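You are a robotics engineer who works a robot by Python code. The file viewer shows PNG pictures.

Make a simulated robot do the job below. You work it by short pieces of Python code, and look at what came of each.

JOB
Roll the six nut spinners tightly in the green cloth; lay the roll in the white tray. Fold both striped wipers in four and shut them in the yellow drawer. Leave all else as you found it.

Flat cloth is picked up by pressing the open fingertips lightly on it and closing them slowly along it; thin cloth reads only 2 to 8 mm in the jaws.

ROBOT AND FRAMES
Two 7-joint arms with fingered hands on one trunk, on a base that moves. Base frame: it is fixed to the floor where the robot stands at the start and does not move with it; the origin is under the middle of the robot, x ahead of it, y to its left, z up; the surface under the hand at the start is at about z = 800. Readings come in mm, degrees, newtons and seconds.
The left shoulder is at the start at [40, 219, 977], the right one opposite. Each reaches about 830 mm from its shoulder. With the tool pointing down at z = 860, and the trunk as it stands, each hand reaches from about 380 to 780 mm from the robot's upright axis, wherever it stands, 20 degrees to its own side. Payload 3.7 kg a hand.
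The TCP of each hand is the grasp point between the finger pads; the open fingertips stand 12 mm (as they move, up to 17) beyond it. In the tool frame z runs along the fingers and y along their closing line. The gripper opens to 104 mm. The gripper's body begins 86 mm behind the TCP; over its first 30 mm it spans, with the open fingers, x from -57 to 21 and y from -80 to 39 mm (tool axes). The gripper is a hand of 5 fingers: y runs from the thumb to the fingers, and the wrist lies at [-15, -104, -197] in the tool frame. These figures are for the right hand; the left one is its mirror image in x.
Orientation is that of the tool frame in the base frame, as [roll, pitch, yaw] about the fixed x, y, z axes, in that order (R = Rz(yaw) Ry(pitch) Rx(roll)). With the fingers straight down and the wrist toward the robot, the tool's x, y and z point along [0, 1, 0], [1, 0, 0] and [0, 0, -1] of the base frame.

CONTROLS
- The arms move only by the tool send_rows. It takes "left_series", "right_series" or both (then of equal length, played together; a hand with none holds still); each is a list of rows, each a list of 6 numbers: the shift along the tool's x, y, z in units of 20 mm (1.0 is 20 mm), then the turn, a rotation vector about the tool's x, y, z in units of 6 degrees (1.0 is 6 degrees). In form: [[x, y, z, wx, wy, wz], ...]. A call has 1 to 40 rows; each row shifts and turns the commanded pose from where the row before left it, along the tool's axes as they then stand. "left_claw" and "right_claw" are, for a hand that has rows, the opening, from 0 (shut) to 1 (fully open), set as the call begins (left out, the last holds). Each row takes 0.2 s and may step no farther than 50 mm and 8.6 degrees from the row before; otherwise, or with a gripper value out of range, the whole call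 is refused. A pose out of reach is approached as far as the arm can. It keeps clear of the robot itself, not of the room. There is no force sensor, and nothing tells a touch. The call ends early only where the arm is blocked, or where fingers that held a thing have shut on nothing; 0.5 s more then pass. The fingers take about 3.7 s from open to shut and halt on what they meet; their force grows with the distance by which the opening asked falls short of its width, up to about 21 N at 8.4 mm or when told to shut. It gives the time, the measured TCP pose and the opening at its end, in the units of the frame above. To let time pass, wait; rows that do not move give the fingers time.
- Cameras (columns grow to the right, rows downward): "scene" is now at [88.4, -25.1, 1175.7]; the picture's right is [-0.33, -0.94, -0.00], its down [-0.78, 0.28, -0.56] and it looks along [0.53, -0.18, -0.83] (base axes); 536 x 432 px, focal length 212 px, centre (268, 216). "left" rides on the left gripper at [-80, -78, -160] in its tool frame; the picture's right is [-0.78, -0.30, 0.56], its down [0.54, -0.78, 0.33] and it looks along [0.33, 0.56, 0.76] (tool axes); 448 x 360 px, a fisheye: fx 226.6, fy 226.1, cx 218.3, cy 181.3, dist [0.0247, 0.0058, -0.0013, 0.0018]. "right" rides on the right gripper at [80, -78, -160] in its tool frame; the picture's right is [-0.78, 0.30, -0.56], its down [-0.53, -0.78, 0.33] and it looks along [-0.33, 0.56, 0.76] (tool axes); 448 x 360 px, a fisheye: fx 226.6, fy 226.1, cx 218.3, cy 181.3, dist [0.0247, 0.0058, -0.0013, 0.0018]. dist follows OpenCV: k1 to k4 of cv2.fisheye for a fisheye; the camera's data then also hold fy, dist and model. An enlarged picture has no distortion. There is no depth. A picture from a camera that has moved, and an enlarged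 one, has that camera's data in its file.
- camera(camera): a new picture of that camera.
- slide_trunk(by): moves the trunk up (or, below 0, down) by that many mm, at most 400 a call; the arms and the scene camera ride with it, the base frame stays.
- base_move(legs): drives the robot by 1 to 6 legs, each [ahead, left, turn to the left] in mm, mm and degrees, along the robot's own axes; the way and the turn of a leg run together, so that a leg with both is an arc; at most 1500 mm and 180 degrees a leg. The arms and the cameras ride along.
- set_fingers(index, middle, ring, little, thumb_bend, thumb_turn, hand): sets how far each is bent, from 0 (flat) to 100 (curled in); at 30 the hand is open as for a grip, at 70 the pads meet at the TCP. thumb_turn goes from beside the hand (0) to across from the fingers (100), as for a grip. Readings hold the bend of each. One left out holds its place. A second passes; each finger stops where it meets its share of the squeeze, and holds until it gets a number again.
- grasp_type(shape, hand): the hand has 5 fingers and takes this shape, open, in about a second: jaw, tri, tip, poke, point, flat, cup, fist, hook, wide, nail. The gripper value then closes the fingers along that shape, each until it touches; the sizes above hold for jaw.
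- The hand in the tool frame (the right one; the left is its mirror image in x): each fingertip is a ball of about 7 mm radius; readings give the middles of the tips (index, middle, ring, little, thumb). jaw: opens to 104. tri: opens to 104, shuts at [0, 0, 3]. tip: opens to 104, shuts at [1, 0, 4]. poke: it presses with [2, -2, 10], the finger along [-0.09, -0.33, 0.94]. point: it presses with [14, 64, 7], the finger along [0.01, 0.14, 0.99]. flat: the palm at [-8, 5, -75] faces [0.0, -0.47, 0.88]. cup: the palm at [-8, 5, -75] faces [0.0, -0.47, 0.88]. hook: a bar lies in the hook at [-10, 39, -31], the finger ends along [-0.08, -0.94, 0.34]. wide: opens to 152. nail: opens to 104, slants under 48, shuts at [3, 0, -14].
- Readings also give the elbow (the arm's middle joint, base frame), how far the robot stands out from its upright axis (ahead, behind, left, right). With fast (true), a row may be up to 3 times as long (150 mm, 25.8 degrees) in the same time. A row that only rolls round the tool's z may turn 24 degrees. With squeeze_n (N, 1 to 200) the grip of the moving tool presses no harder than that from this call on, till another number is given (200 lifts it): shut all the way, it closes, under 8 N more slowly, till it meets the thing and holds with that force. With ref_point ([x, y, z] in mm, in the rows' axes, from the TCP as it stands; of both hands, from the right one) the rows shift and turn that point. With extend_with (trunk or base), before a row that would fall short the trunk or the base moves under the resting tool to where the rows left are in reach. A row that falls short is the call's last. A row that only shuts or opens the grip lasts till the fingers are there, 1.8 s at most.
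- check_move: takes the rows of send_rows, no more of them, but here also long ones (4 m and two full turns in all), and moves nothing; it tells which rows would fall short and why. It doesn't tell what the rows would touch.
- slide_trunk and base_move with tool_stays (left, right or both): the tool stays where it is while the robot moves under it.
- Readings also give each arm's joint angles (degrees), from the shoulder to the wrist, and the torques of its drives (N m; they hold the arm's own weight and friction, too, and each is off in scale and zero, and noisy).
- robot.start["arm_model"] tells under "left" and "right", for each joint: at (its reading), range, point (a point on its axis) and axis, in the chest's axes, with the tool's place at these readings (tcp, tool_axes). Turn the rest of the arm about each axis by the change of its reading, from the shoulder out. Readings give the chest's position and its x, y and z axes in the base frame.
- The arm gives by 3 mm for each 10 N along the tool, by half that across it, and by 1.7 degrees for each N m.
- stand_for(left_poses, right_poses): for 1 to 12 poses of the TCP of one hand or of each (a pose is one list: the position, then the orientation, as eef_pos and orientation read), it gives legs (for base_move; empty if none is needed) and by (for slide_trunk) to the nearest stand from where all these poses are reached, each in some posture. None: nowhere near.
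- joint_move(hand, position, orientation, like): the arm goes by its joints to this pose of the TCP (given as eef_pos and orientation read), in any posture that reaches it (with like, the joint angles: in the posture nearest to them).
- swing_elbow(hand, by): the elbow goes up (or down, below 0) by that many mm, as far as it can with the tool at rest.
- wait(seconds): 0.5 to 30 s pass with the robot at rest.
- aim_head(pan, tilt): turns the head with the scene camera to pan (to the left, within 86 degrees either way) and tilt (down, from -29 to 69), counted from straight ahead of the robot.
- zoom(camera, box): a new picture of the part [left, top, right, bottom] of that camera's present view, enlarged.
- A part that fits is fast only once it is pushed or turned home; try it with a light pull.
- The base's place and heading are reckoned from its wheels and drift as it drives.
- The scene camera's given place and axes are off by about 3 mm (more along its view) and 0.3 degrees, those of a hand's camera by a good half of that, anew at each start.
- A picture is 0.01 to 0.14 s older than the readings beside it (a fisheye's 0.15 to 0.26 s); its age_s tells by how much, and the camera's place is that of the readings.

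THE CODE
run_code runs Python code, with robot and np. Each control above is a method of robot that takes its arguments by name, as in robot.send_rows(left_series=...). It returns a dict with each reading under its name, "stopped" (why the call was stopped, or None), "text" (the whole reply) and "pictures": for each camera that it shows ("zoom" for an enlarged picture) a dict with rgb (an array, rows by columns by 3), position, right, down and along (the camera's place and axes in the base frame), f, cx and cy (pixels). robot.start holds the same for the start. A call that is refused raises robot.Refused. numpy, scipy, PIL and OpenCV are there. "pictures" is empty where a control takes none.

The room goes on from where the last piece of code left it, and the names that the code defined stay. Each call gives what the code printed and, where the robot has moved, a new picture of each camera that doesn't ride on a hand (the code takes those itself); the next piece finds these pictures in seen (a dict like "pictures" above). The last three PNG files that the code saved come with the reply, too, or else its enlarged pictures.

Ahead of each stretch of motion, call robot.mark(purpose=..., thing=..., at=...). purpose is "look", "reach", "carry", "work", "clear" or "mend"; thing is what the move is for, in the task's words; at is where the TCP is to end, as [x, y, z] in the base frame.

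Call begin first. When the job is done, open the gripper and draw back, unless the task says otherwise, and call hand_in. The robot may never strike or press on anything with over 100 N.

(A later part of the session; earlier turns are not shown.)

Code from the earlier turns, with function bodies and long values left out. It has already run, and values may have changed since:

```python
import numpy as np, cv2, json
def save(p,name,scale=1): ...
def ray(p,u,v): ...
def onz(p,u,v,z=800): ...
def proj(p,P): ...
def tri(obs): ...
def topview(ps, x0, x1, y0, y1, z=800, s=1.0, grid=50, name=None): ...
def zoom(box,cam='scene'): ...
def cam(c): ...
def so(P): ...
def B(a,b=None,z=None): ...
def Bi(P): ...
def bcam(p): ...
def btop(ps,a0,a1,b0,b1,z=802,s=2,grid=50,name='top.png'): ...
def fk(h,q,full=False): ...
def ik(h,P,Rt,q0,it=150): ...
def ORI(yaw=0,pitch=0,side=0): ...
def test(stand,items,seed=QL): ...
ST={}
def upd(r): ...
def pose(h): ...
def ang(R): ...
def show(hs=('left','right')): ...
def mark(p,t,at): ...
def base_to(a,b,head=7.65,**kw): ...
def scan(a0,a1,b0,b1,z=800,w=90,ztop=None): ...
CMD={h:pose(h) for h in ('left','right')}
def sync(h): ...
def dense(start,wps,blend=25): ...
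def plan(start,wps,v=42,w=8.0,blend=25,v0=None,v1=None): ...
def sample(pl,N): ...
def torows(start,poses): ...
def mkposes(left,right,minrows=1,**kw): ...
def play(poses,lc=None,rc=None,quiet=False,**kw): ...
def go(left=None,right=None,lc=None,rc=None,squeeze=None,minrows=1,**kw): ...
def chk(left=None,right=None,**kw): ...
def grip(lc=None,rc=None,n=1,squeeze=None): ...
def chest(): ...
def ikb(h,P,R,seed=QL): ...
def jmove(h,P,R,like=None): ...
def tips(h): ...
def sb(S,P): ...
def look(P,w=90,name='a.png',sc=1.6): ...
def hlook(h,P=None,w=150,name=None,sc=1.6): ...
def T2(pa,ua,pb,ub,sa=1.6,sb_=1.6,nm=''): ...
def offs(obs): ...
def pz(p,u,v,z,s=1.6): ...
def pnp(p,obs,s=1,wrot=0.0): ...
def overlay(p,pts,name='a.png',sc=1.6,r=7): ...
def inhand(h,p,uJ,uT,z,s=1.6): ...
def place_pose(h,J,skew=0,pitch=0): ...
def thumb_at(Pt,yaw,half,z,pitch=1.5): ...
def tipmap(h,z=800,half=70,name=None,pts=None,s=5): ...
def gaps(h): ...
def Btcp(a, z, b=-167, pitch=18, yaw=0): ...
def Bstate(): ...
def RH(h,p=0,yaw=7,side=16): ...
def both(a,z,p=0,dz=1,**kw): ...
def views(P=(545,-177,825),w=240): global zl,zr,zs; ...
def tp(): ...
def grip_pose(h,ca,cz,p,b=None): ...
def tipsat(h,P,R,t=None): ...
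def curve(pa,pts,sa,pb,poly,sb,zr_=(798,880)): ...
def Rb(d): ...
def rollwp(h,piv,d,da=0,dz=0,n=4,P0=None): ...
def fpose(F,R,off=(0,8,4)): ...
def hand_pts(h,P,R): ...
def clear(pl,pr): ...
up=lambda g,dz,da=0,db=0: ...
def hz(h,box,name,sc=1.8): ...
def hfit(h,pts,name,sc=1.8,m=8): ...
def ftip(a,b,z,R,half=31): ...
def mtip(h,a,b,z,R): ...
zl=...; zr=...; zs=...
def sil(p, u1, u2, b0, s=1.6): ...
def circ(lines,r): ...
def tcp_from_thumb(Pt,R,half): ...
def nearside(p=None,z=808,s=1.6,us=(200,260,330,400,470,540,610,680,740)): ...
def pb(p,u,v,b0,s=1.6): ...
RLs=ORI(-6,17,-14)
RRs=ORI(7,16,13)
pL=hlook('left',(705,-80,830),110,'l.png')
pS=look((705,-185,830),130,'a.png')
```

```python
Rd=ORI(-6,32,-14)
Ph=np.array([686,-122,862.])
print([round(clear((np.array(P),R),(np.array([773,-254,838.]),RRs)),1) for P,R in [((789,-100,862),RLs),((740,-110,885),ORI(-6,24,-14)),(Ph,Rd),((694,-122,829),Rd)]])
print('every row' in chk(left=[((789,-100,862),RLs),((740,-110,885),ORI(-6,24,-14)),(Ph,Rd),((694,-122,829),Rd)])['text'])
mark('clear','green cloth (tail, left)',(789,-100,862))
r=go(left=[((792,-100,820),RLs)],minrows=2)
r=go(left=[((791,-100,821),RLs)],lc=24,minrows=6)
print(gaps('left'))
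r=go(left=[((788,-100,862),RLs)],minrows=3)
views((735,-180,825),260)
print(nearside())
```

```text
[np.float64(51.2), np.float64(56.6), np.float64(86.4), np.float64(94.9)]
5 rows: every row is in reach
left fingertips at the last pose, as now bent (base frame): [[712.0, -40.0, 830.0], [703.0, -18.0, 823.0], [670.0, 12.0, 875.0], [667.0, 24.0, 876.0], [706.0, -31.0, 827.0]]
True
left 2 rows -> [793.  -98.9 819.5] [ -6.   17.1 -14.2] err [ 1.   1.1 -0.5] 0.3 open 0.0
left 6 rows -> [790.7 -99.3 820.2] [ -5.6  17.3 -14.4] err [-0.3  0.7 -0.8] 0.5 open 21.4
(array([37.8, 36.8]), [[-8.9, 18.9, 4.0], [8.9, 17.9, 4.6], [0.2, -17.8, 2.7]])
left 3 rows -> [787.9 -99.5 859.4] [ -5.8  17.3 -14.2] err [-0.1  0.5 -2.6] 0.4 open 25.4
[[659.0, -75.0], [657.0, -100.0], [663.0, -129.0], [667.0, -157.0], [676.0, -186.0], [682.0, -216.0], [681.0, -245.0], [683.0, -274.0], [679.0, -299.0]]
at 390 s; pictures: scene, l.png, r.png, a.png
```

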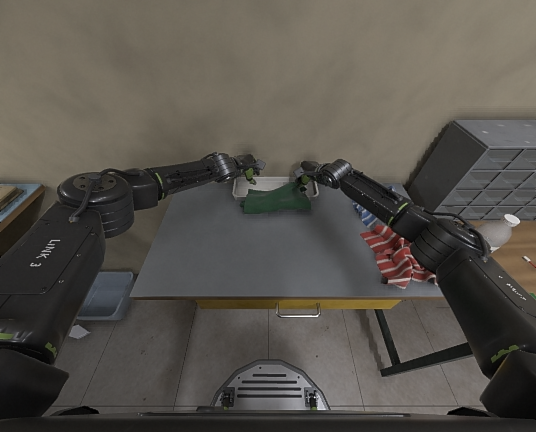

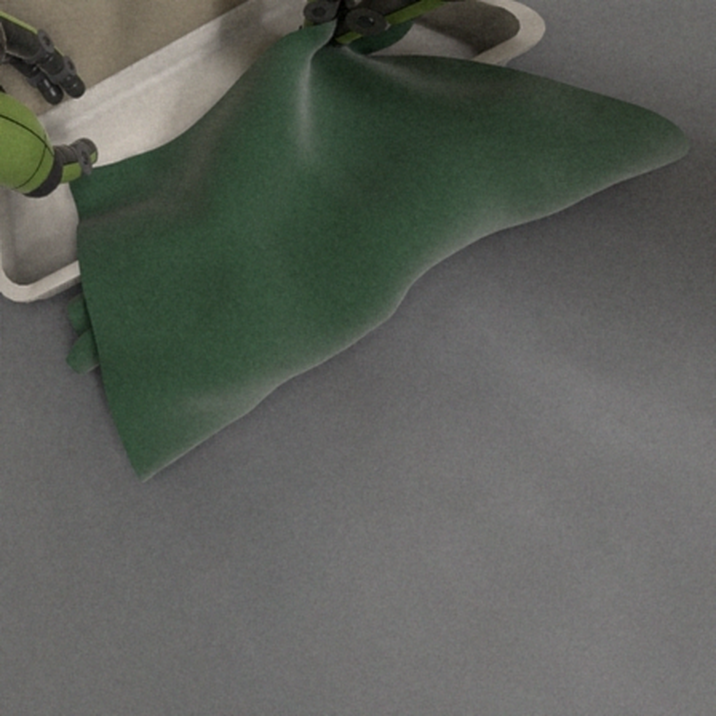

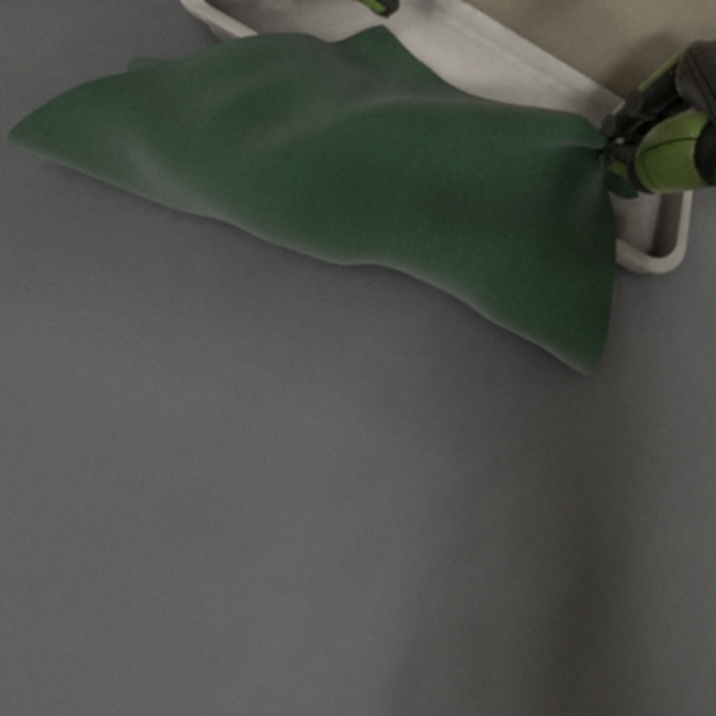

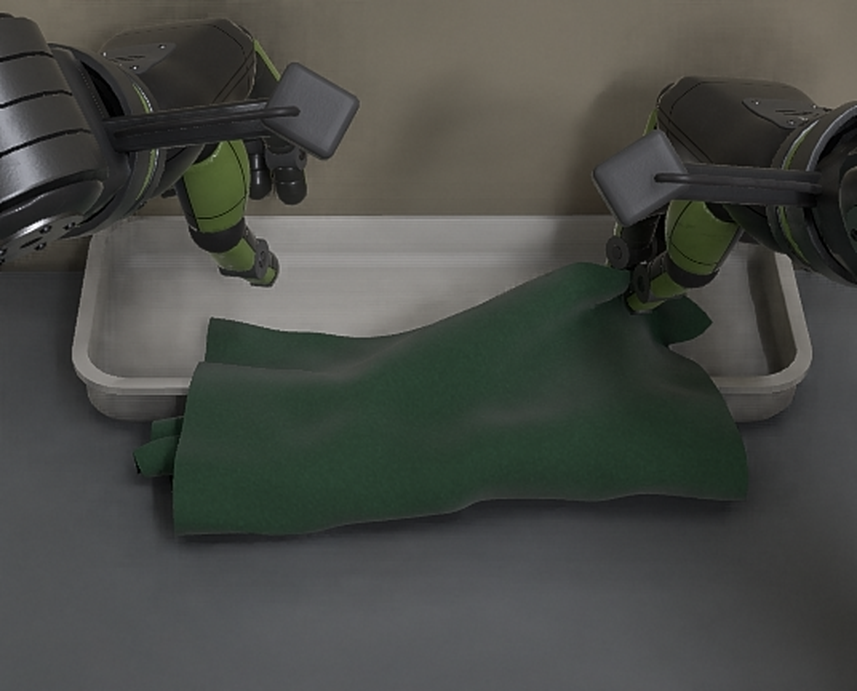

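```python
for u in [(210,318),(260,328),(300,333),(350,338),(400,335)]: print('edge',pz(zs,*u,805).round(0),pz(zs,*u,815).round(0))
for u in [(95,165),(150,152),(190,128)]: print('edge L',pz(zl,*u,805).round(0),pz(zl,*u,815).round(0))
for u in [(385,26),(420,65),(460,92)]: print('edge R',pz(zr,*u,805).round(0),pz(zr,*u,815).round(0))
print(T2(zs,(210,318),zr,(385,26),nm='corner'))
for u in [(195,362),(280,370)]: print('rim fold',pz(zs,*u,838).round(0))
print('rim inner',pz(zs,140,377,835).round(0),'outer',pz(zs,140,388,835).round(0))
for b0,ul,ur,us in [(-122,((190,452),(270,392)),((110,188),(200,214)),((250,534),(340,526)))]:
    Ls=[sil(zl,*ul,b0),sil(zr,*ur,b0),sil(zs,*us,b0)]
    for l in Ls: print(b0,l[0].round(1),l[1].round(2))
pL=hlook('left',(755,-115,815),130,'l.png')
```

```text
edge [794. -71. 805.] [782. -72. 815.]
edge [787. -94. 805.] [775. -95. 815.]
edge [ 783. -113.  805.] [ 772. -113.  815.]
edge [ 780. -136.  805.] [ 769. -136.  815.]
edge [ 782. -158.  805.] [ 771. -158.  815.]
edge L [786. -95. 805.] [780. -96. 815.]
edge L [ 774. -134.  805.] [ 769. -133.  815.]
edge L [ 776. -166.  805.] [ 770. -164.  815.]
edge R [792. -66. 805.] [784. -75. 815.]
edge R [ 778. -108.  805.] [ 771. -114.  815.]
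edge R [ 776. -142.  805.] [ 769. -146.  815.]
corner [786.8 -71.8 811.3] [0.3 0.3]
[786.79995918 -71.8360564  811.27916535]
rim fold [727. -71. 838.]
rim fold [ 722. -107.  838.]
rim inner [721. -48. 835.] outer [715. -49. 835.]
-122 [658.7 800. ] [0. 1.]
-122 [664.9 800. ] [-0.18  0.98]
-122 [667.1 800. ] [-0.68  0.73]
at 390 s; pictures: l.png
```

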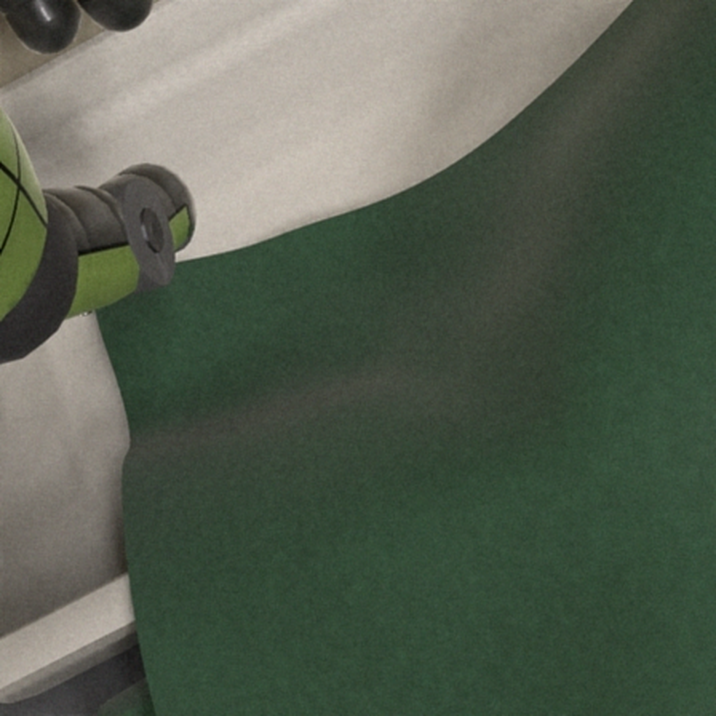

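```python
Rw=ORI(-3,-0.5,-6)
Pw=np.array([700,-120,814.5])
print([round(clear((np.array(P),R),(np.array([773,-254,838.]),RRs)),1) for P,R in [((745,-108,875),ORI(-5,10,-11)),(Pw+[0,0,50],Rw),(Pw,Rw),(Pw+[28,0,0],Rw)]])
mark('reach','green cloth roll (left half and its tail)',Pw)
r=go(left=[((750,-106,872),ORI(-5,12,-12))],minrows=2)
r=go(left=[((706,-118,868),Rw),(Pw+[0,0,40],Rw)],lc=104,minrows=13)
print(tips('left').round(1))
r=go(left=[(Pw+[0,0,6],Rw)],minrows=3)
print(tips('left').round(1))
views((715,-150,820),240)
```

```text
[np.float64(40.4), np.float64(19.6), np.float64(0.9), np.float64(-5.3)]
left 2 rows -> [ 751.5 -105.2  871.6] [ -4.8  12.  -12. ] err [ 1.5  0.8 -0.4] 0.2 open 23.0
left 13 rows -> [ 701.3 -119.5  853.3] [-3.  -0.5 -5.9] err [ 1.3  0.5 -1.2] 0.1 open 94.8
[[ 759.2 -132.4  850.3]
 [ 761.6 -114.4  847.9]
 [ 696.7  -89.1  904.9]
 [ 696.2  -77.1  911.5]
 [ 642.6 -116.4  852.5]]
left 3 rows -> [ 701.5 -120.4  819.9] [-3.  -0.4 -6. ] err [ 1.5 -0.4 -0.6] 0.1 open 94.8
[[ 759.4 -133.2  817. ]
 [ 761.8 -115.3  814.6]
 [ 696.8  -89.8  871.5]
 [ 696.2  -77.8  878.1]
 [ 642.8 -117.2  819. ]]
at 397 s; pictures: scene, l.png, r.png, a.png
```

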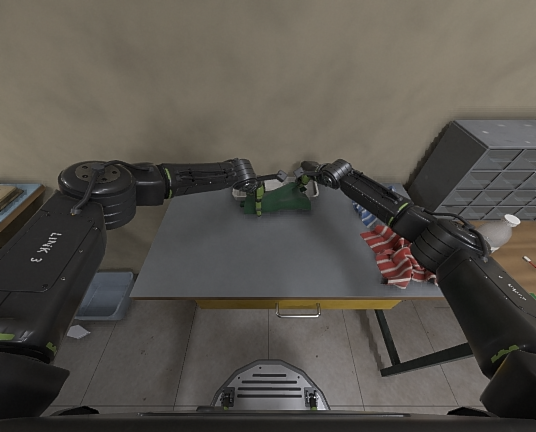

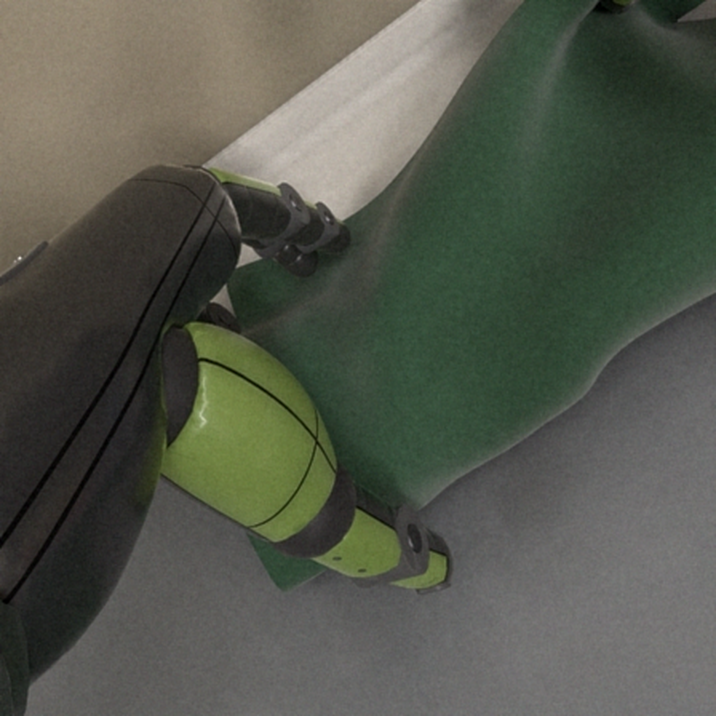

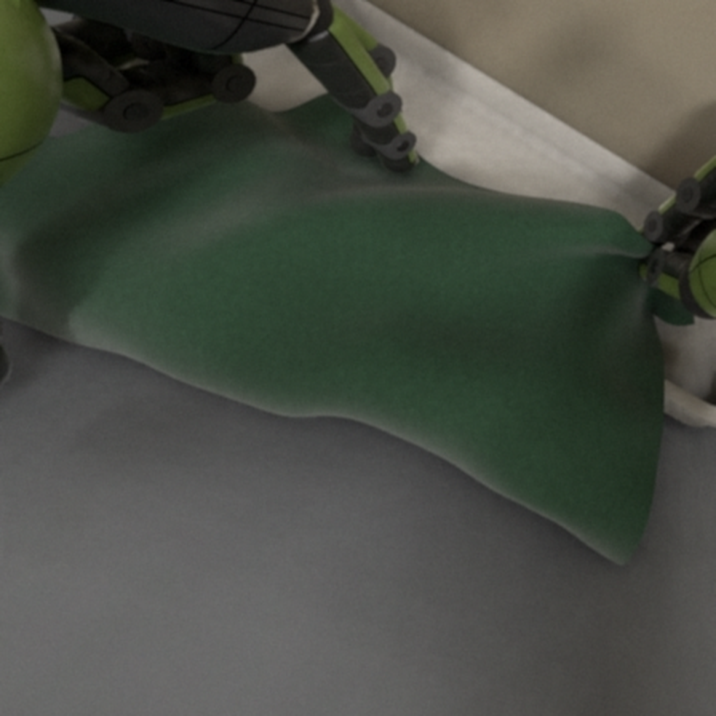

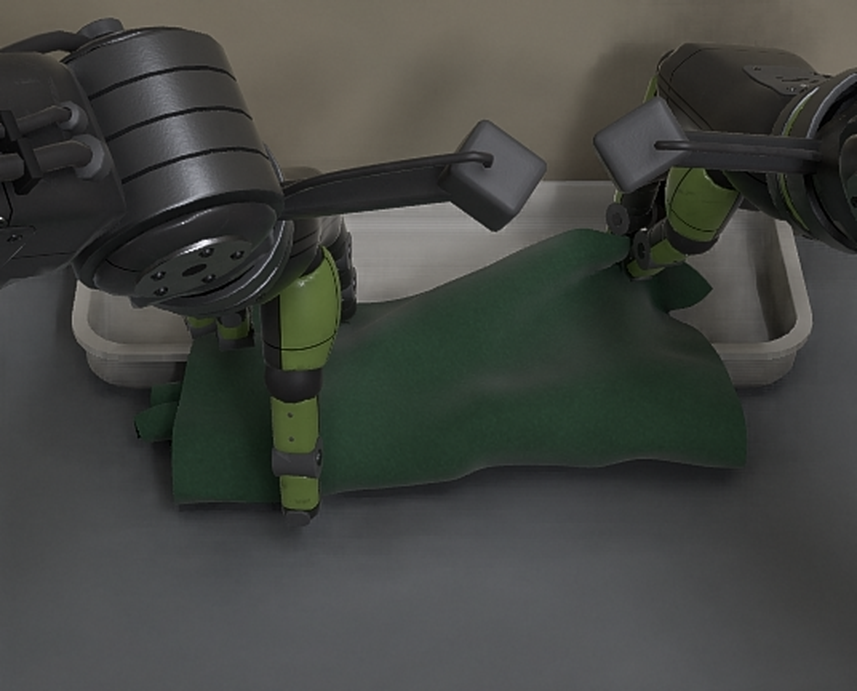

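```python
mark('work','green cloth (draw the roll tight)',Pw+[27,0,-1.5])
Rw=ORI(-3,-0.5,-8)
r=go(left=[(Pw+[0,0,-1],Rw)],minrows=2)
print(tips('left')[[0,1,4]].round(1))
r=go(left=[(Pw+[14,0,-1],Rw)],minrows=4)
print(tips('left')[[0,1,4]].round(1))
views((715,-150,820),240); print(nearside())
```

```text
left 2 rows -> [ 701.8 -120.1  815. ] [-2.9 -0.  -8. ] err [ 1.8 -0.1  1.5] 0.5 open 94.4
[[ 759.7 -133.   812.9]
 [ 762.1 -115.1  809.8]
 [ 643.  -117.   813.7]]
left 4 rows -> [ 716.2 -120.5  815.2] [-3.   0.1 -8.1] err [ 2.2 -0.5  1.7] 0.6 open 94.8
[[ 774.1 -133.5  813.2]
 [ 776.6 -115.7  810.1]
 [ 656.9 -116.6  814. ]]
[[661.0, -75.0], [663.0, -100.0], [663.0, -129.0], [668.0, -157.0], [674.0, -187.0], [681.0, -216.0], [681.0, -245.0], [683.0, -275.0], [678.0, -299.0]]
at 400 s; pictures: scene, l.png, r.png, a.png
```

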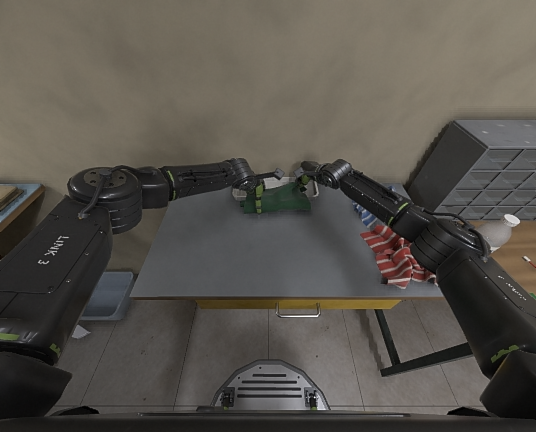

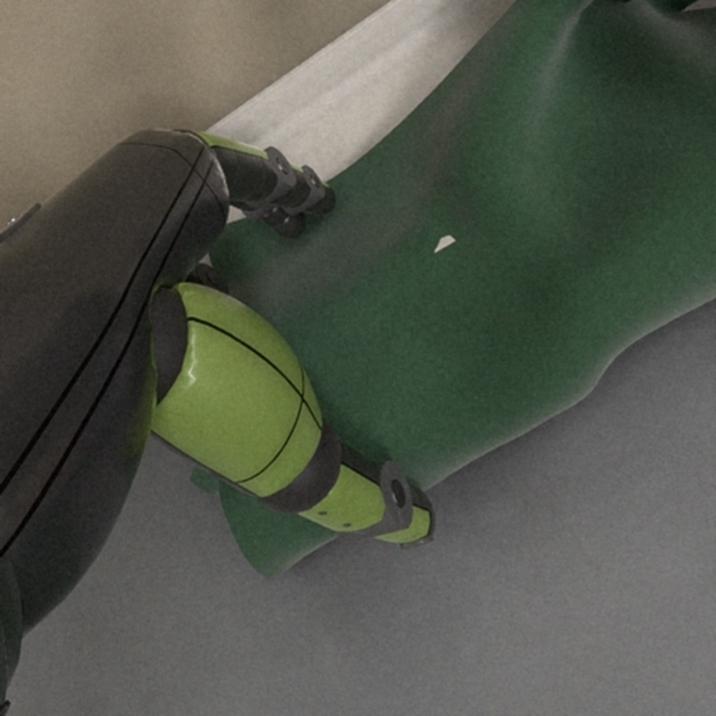

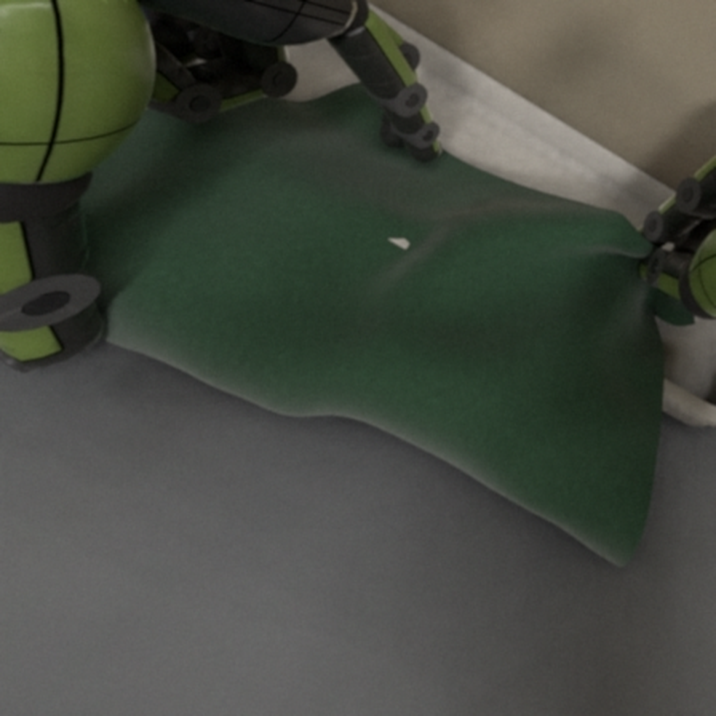

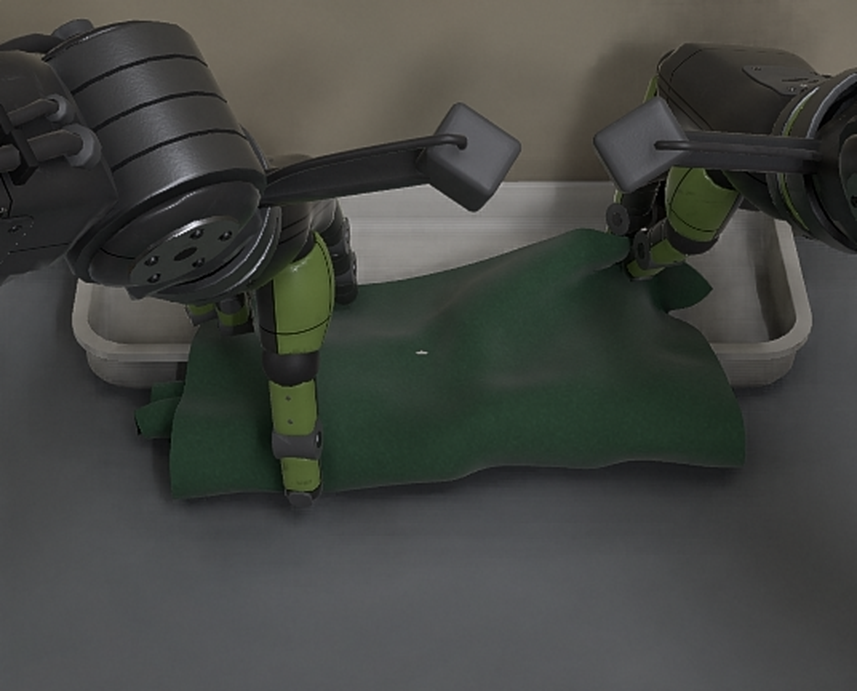

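```python
print(ST['left_bend'])
r=robot.set_fingers(hand='left',thumb_bend=18); upd(r)
print(ST['left_bend'],tips('left')[[0,1,4]].round(1))
Rw=ORI(-3,-0.5,-9)
print(clear((Pw+[34,2,-1],Rw),(np.array([773,-254,838.]),RRs)))
```

```text
[31.0, 30.0, 95.0, 96.0, 35.0, 97.0]
[31.0, 30.0, 95.0, 96.0, 17.0, 98.0] [[ 774.2 -133.3  813.4]
 [ 776.6 -115.4  810.3]
 [ 648.8 -116.1  817.2]]
6.095809555588687
at 403 s; pictures: scene
```

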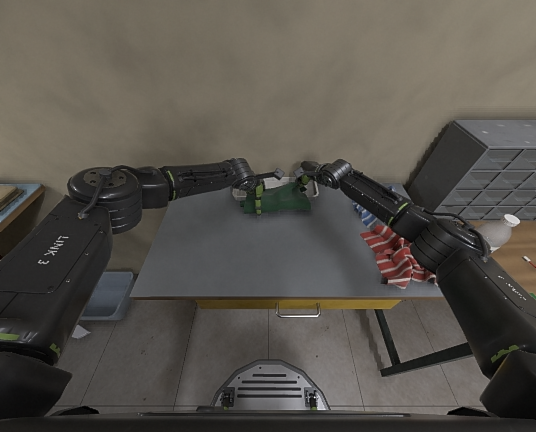

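```python
mark('work','green cloth (draw the roll tight)',Pw+[33,2,-1])
r=go(left=[(Pw+[33,2,-1],Rw)],minrows=6)
print(ST['left_bend'],tips('left')[[0,1,4]].round(1))
views((715,-150,820),240); print(nearside())
```

```text
left 6 rows -> [ 734.8 -118.2  816. ] [-3.1  0.3 -9. ] err [ 1.8 -0.2  2.5] 0.8 open 113.5
[31.0, 32.0, 95.0, 96.0, 18.0, 97.0] [[ 792.7 -131.3  814.3]
 [ 791.7 -113.9  809.9]
 [ 666.4 -113.6  818.2]]
[[672.0, -75.0], [670.0, -100.0], [671.0, -128.0], [672.0, -157.0], [676.0, -187.0], [681.0, -216.0], [680.0, -245.0], [679.0, -274.0], [677.0, -299.0]]
at 404 s; pictures: scene, l.png, r.png, a.png
```

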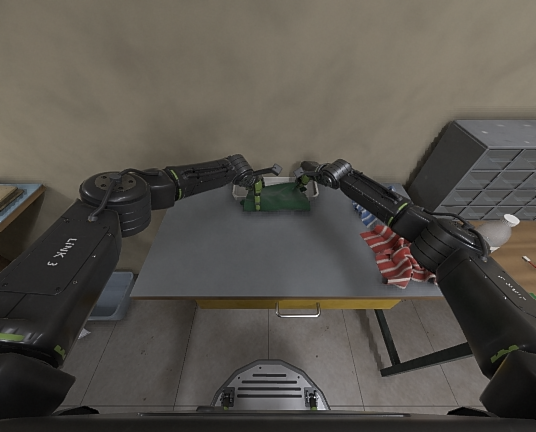

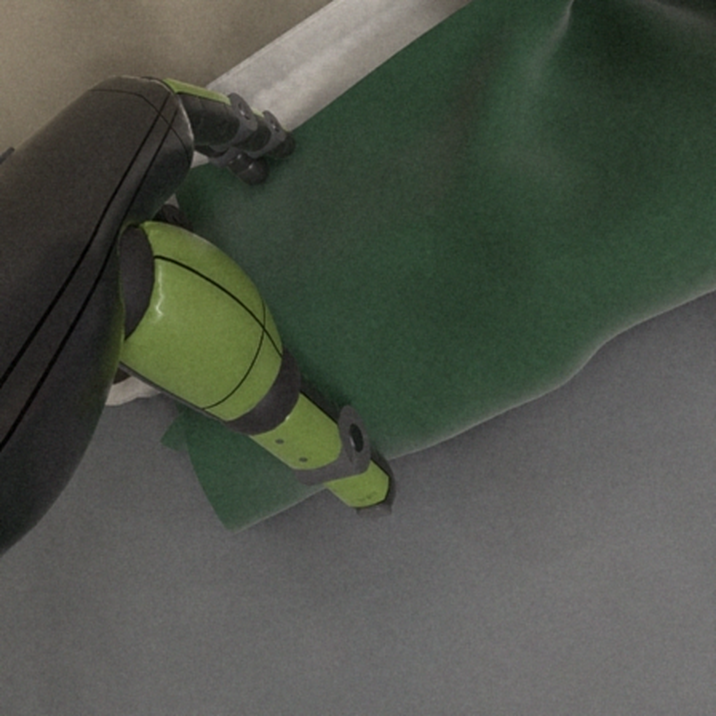

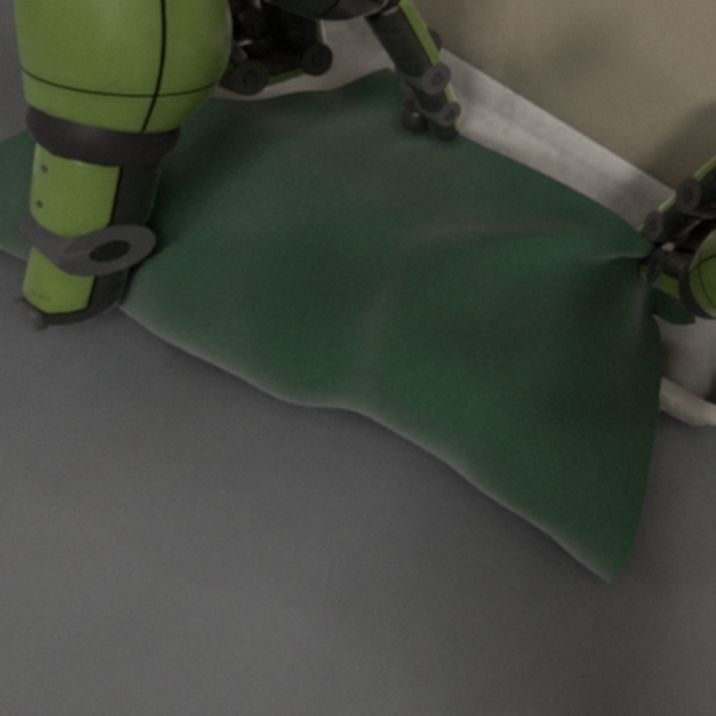

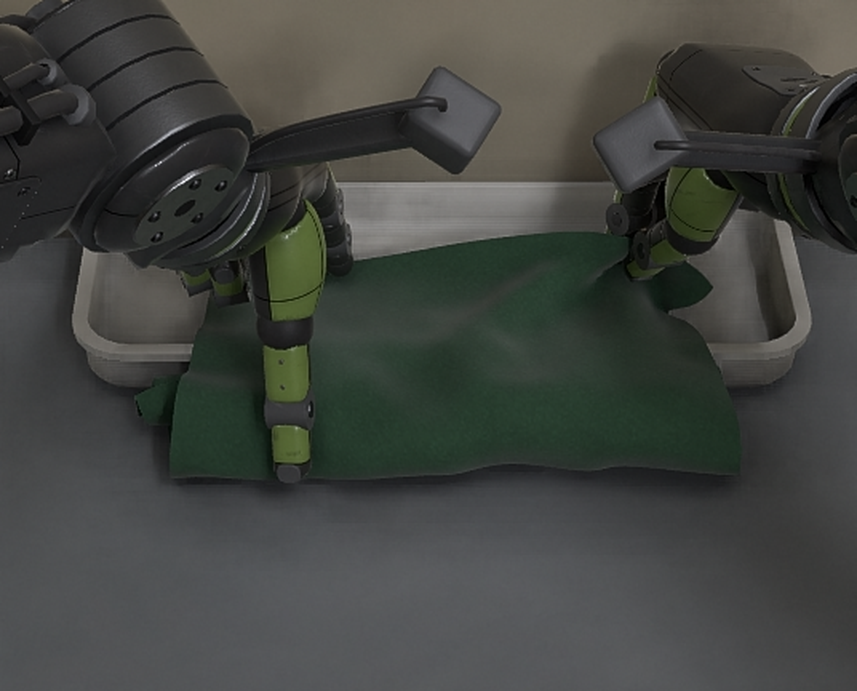

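```python
import inspect
def szoom(P,wpx,name,sc=1.6):
    p=cam('scene'); u=proj(p,P); 
    box=[int(u[0]-wpx/2),int(u[1]-wpx*0.4),int(u[0]+wpx/2),int(u[1]+wpx*0.4)]
    z=zoom(box,'scene'); save(z,name,sc); return z
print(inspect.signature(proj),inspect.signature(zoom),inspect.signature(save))
pS=look((700,-75,820),45,'a.png')
from PIL import Image
im=Image.fromarray(pS['rgb']); u=proj(pS,(700,-75,820)); print(u,im.size)
im.crop((int(u[0]-70),int(u[1]-70),int(u[0]+70),int(u[1]+70))).resize((840,840),Image.BICUBIC).point(lambda v:min(255,int(v*1.8))).save('b.png')
pL=hlook('left',(700,-70,820),110,'l.png')
```

```text
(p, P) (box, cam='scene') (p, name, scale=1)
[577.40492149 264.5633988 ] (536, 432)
at 404 s; pictures: a.png, b.png, l.png
```

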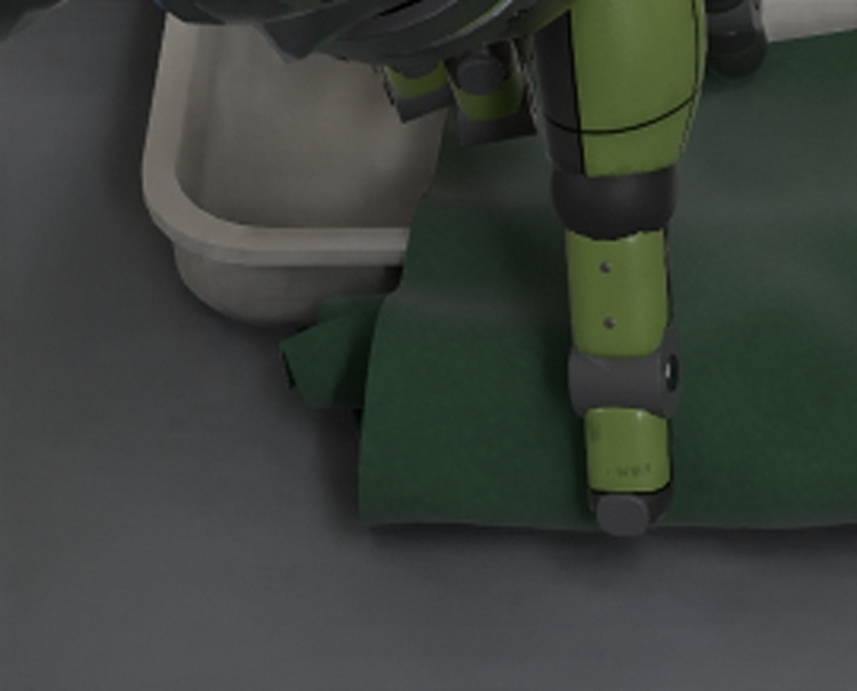

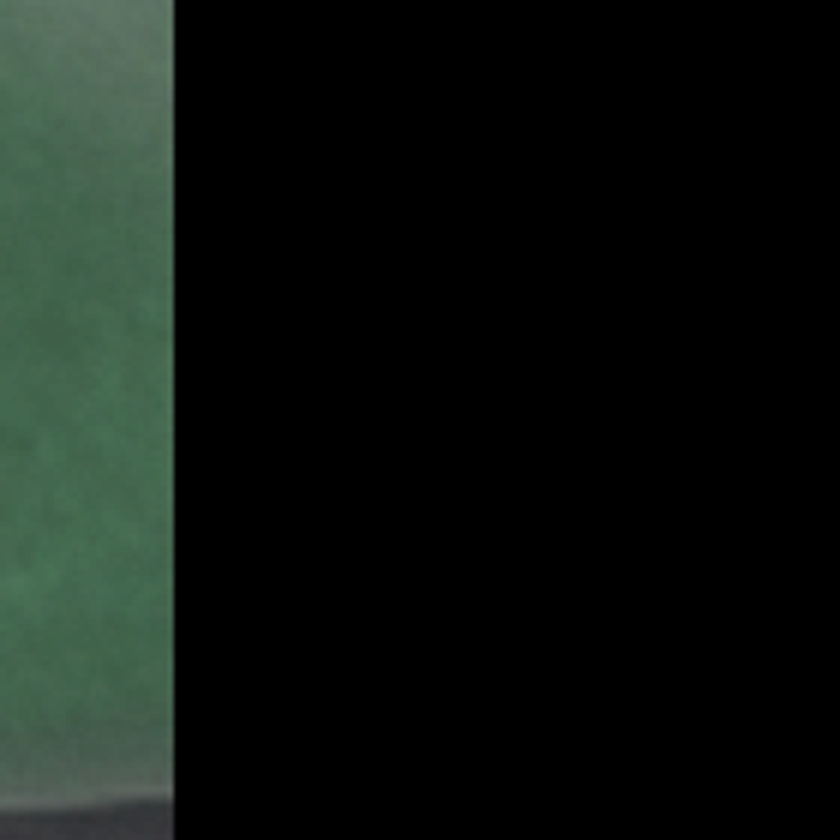

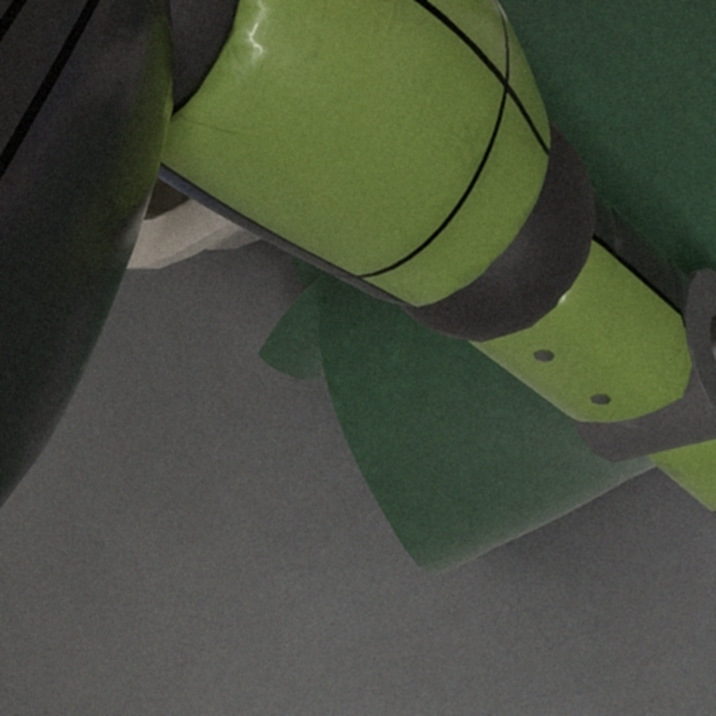

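```python
print(T2(pS,(283,345),pL,(259,354),nm='flap corner'))
PLc,RLc=CMD['left'] if isinstance(CMD['left'],tuple) else (None,None)
print(type(CMD['left']))
PLc=Pw+[33,2,-1]
for sl in (-9,-14):
  Rl=ORI(-3,-0.5,sl)
  for b in (-230,-238):
    for sr in (12,18):
      print(sl,b,sr,[round(clear((PLc,Rl),(np.array(P),ORI(5,p,sr))),1) for P,p in [((765,b-15,870),14),((730,b-8,880),12),((697,b,865),10),((695,b,824),10),((705,b,822),-12)]])
```

```text
flap corner [704.3 -46.8 819.7] [0.7 0.7]
[704.25823355 -46.82882472 819.6692348 ]
<class 'tuple'>
-9 -230 12 [np.float64(1.6), np.float64(17.7), np.float64(27.3), np.float64(20.2), np.float64(-22.3)]
-9 -230 18 [np.float64(18.4), np.float64(30.1), np.float64(35.9), np.float64(27.7), np.float64(-5.9)]
-9 -238 12 [np.float64(7.9), np.float64(21.9), np.float64(30.2), np.float64(23.4), np.float64(-16.6)]
-9 -238 18 [np.float64(25.2), np.float64(35.4), np.float64(40.1), np.float64(32.3), np.float64(0.8)]
-14 -230 12 [np.float64(11.9), np.float64(24.2), np.float64(32.4), np.float64(27.8), np.float64(-13.0)]
-14 -230 18 [np.float64(29.8), np.float64(38.5), np.float64(43.2), np.float64(37.5), np.float64(5.2)]
-14 -238 12 [np.float64(19.0), np.float64(29.5), np.float64(36.5), np.float64(32.2), np.float64(-5.9)]
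-14 -238 18 [np.float64(37.1), np.float64(44.6), np.float64(48.3), np.float64(43.0), np.float64(12.6)]
at 404 s; pictures: none, as the robot has not moved
```

```python
mark('clear','green cloth (tail, right)',(763,-256,862))
RRs=ORI(7,16,14)
r=go(right=[((768,-256,826),RRs)],minrows=2)
r=go(right=[((766,-256,826),RRs)],rc=22,minrows=6)
r=go(right=[((762,-256,864),RRs)],minrows=3)
print(gaps('right'))
Rq=ORI(5,8,16)
mark('reach','green cloth roll (right half)',(696,-236,862))
r=go(right=[((730,-246,874),ORI(6,12,16)),((697,-236,866),Rq)],rc=92,minrows=12)
print(tips('right').round(1))
views((715,-215,820),240); print(nearside())
```

```text
right 2 rows -> [ 770.3 -257.4  828.3] [ 6.8 15.9 13.6] err [ 2.3 -1.4  2.3] 0.5 open 0.0
right 6 rows -> [ 768.4 -257.1  827.9] [ 6.7 15.9 13.6] err [ 2.4 -1.1  1.9] 0.6 open 23.0
right 3 rows -> [ 763.7 -257.1  866.8] [ 6.7 15.9 13.5] err [ 1.7 -1.1  2.8] 0.7 open 23.0
(array([37.5, 37.9]), [[9.1, 17.5, 3.7], [-8.3, 18.0, 3.2], [0.3, -18.9, 2.6]])
right 12 rows -> [ 698.3 -236.5  868. ] [ 5.   7.7 15.8] err [ 1.3 -0.5  2. ] 0.3 open 90.1
[[ 750.4 -222.5  874. ]
 [ 752.8 -239.7  868.4]
 [ 688.3 -276.5  913.1]
 [ 687.3 -288.3  916.1]
 [ 645.2 -240.3  858. ]]
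[[672.0, -75.0], [672.0, -100.0], [670.0, -129.0], [673.0, -158.0], [678.0, -187.0], [680.0, -216.0], [677.0, -245.0], [671.0, -273.0], [673.0, -299.0]]
at 411 s; pictures: scene, l.png, r.png, a.png
```

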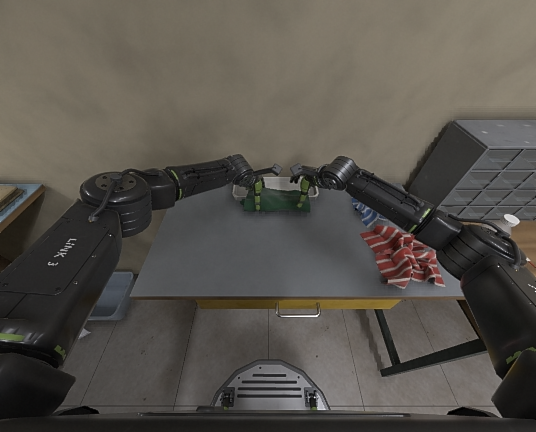

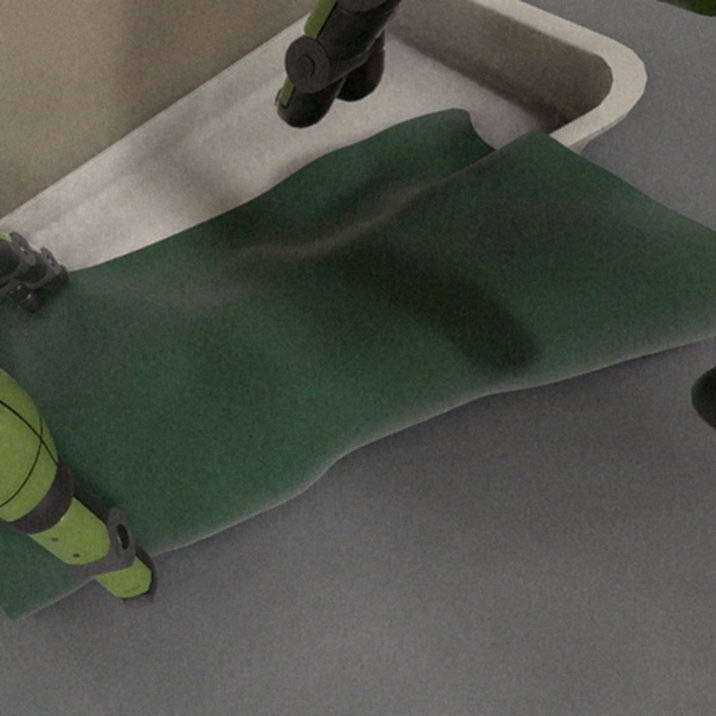

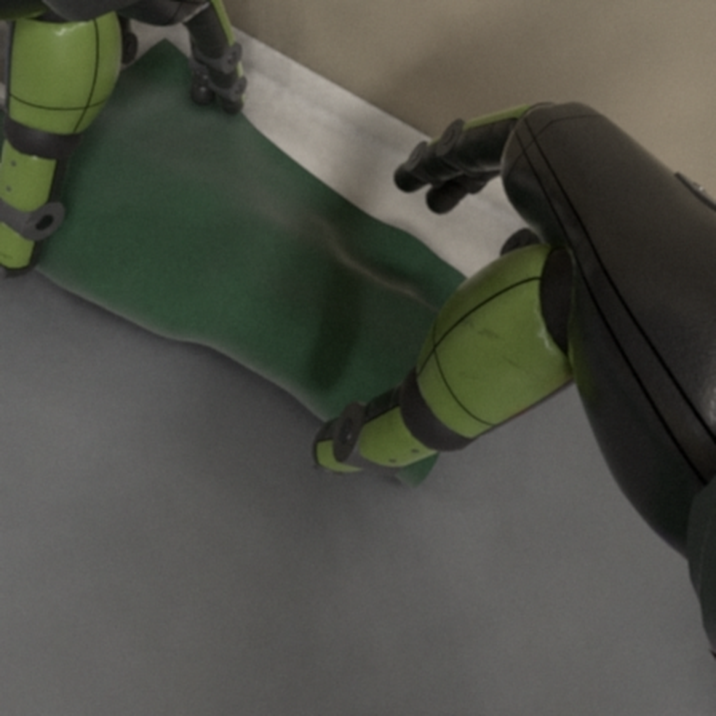

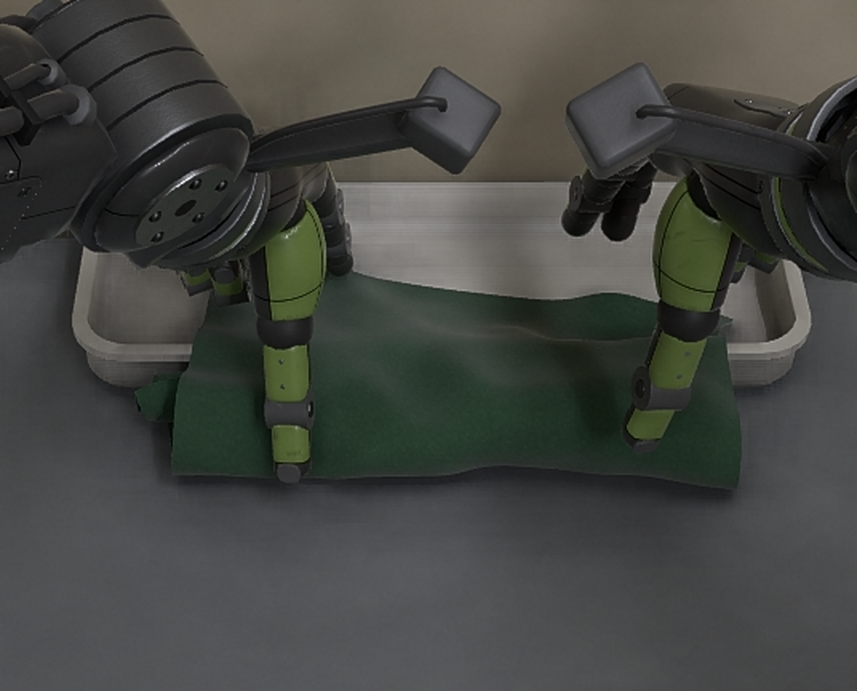

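```python
pL=hlook('left',(700,-280,825),130,'l.png'); pR=hlook('right',(700,-90,825),130,'r.png')
pS=look((700,-270,825),70,'a.png')
```

```text
at 411 s; pictures: l.png, r.png, a.png
```

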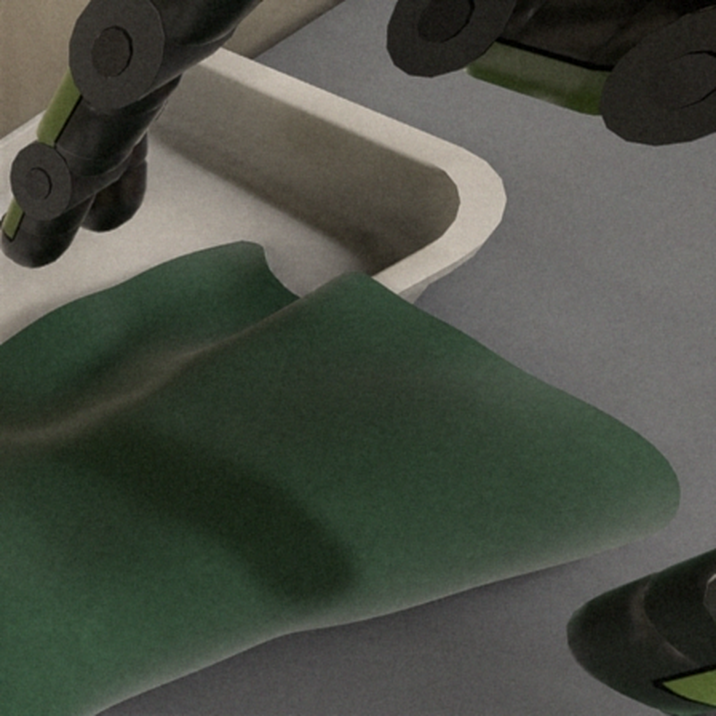

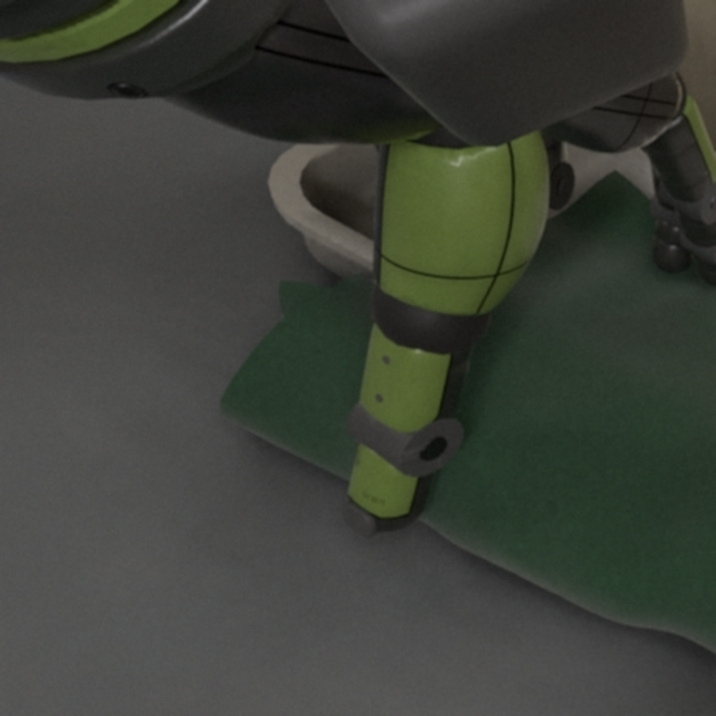

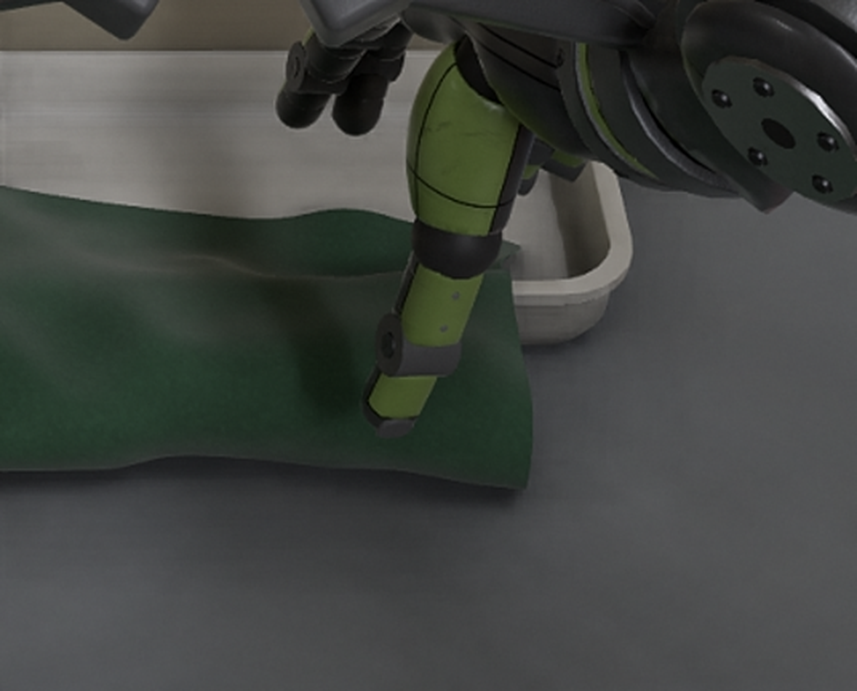

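```python
for u in [(355,272),(420,308),(490,350),(530,375),(600,410),(650,445),(680,490),(668,525)]:
    print(u,pb(pL,*u,-290),pb(pL,*u,-296))
for u in [(510,272),(517,320),(527,370),(533,420),(531,460),(526,488)]:
    print(u,[pz(pS,*u,z).round(0).tolist() for z in (815,828,840)])
for b0,ul,us in [(-240,((110,708),(280,636)),((200,457),(330,465)))]:
    for l in [sil(pL,*ul,b0),sil(pS,*us,b0)]: print(b0,l[0].round(1),l[1].round(2))
```

```text
(355, 272) [ 723.9 -290.   835.2] [ 727.4 -296.   827.8]
(420, 308) [ 709.5 -290.   835.4] [ 712.2 -296.   828. ]
(490, 350) [ 695.5 -290.   834.9] [ 697.5 -296.   827.5]
(530, 375) [ 688.1 -290.   834.4] [ 689.7 -296.   827. ]
(600, 410) [ 677.2 -290.   835.3] [ 678.3 -296.   828. ]
(650, 445) [ 669.  -290.   834.1] [ 669.7 -296.   826.7]
(680, 490) [ 661.4 -290.   829. ] [ 661.8 -296.   821.4]
(668, 525) [ 657.8 -290.   820.9] [ 657.9 -296.   812.9]
(510, 272) [[747.0, -301.0, 815.0], [733.0, -297.0, 828.0], [720.0, -294.0, 840.0]]
(517, 320) [[726.0, -300.0, 815.0], [712.0, -297.0, 828.0], [700.0, -293.0, 840.0]]
(527, 370) [[704.0, -301.0, 815.0], [691.0, -297.0, 828.0], [679.0, -294.0, 840.0]]
(533, 420) [[684.0, -300.0, 815.0], [671.0, -296.0, 828.0], [659.0, -293.0, 840.0]]
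(531, 460) [[668.0, -297.0, 815.0], [655.0, -293.0, 828.0], [644.0, -290.0, 840.0]]
(526, 488) [[657.0, -294.0, 815.0], [645.0, -291.0, 828.0], [634.0, -287.0, 840.0]]
-240 [670. 800.] [-0.1   0.99]
-240 [680.1 800. ] [-0.69  0.72]
at 411 s; pictures: none, as the robot has not moved
```

```python
def tl(h):
    P,R=pose(h)[:2] if False else (None,None)
tL=np.array(gaps('left')[1]); print(tL, np.array(gaps('right')[1]))
def fromthumb(Pt,R,ty,tz=3.,tx=0.): return np.array(Pt,float)-R@np.array([tx,-ty,tz])
RL1=ORI(-4,16,-12); RL2=ORI(-5,32,-14); RR2=ORI(5,32,15)
A1=fromthumb((663,-117,815),RL1,68,-1); A2=fromthumb((661,-120,812.5),RL2,68,-1)
A3=fromthumb((661,-120,812.5),RL2,29.2)
B2=fromthumb((652,-236,835),RR2,40); B3=fromthumb((657,-234,810.5),RR2,29.2)
print(A1,A2,A3,B2,B3)
print(clear((A1,RL1),(np.array([697,-236,866.]),Rq)),clear((A2,RL2),(B2,RR2)),clear((A3,RL2),(B3,RR2)))
print(chk(left=[(A1,RL1),(A2,RL2),(A3,RL2)],right=[(np.array([690,-236,866.]),ORI(5,20,16)),(B2,RR2),(B3,RR2)])['text'][:300])
```

```text
[[ -9.5  58.5   3.5]
 [  8.7  57.8   5.6]
 [  0.4 -68.5  -2.7]] [[  8.7  53.4   3.7]
 [ -9.5  53.5   4.4]
 [  0.  -54.1   2.9]]
[ 728.4610216  -121.78589994  832.80308437] [ 718.93896607 -125.31184871  847.71165252] [ 684.19536297 -121.30079331  830.44221485] [ 684.33076865 -233.95084734  858.65422524] [ 680.20670167 -232.74909976  828.43109719]
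21.401359080341862 17.823585742807055 10.786438328756432
6 rows: every row is in reach
left fingertips at the last pose, as now bent (base frame): [[745.0, -35.0, 860.0], [747.0, -19.0, 854.0], [663.0, 8.0, 866.0], [659.0, 20.0, 869.0], [636.0, -29.0, 795.0]]
right fingertips at the last pose, as now bent (base frame): [[750.0, -121.0, 857.0], [756.0, -137.0, 853.0], [686.0, -184.0, 867.0], [685.0, -197.0, 869.0], [664.0, -149.0, 800.0]]
every row is in reach
left fingertips at the last pose, as now bent (base frame): [[745.0, -35.0, 860.0], [747.0, -19.0, 854.0], [663.0, 8.0, 866.0], [659.0, 20.0, 869.0], [636.0, -29.0, 795.0]]
right fingertips at the last pose, as now bent (base frame): [[750.0, -121.0, 857.0], [756.0, -137.0, 853
at 411 s; pictures: scene
```

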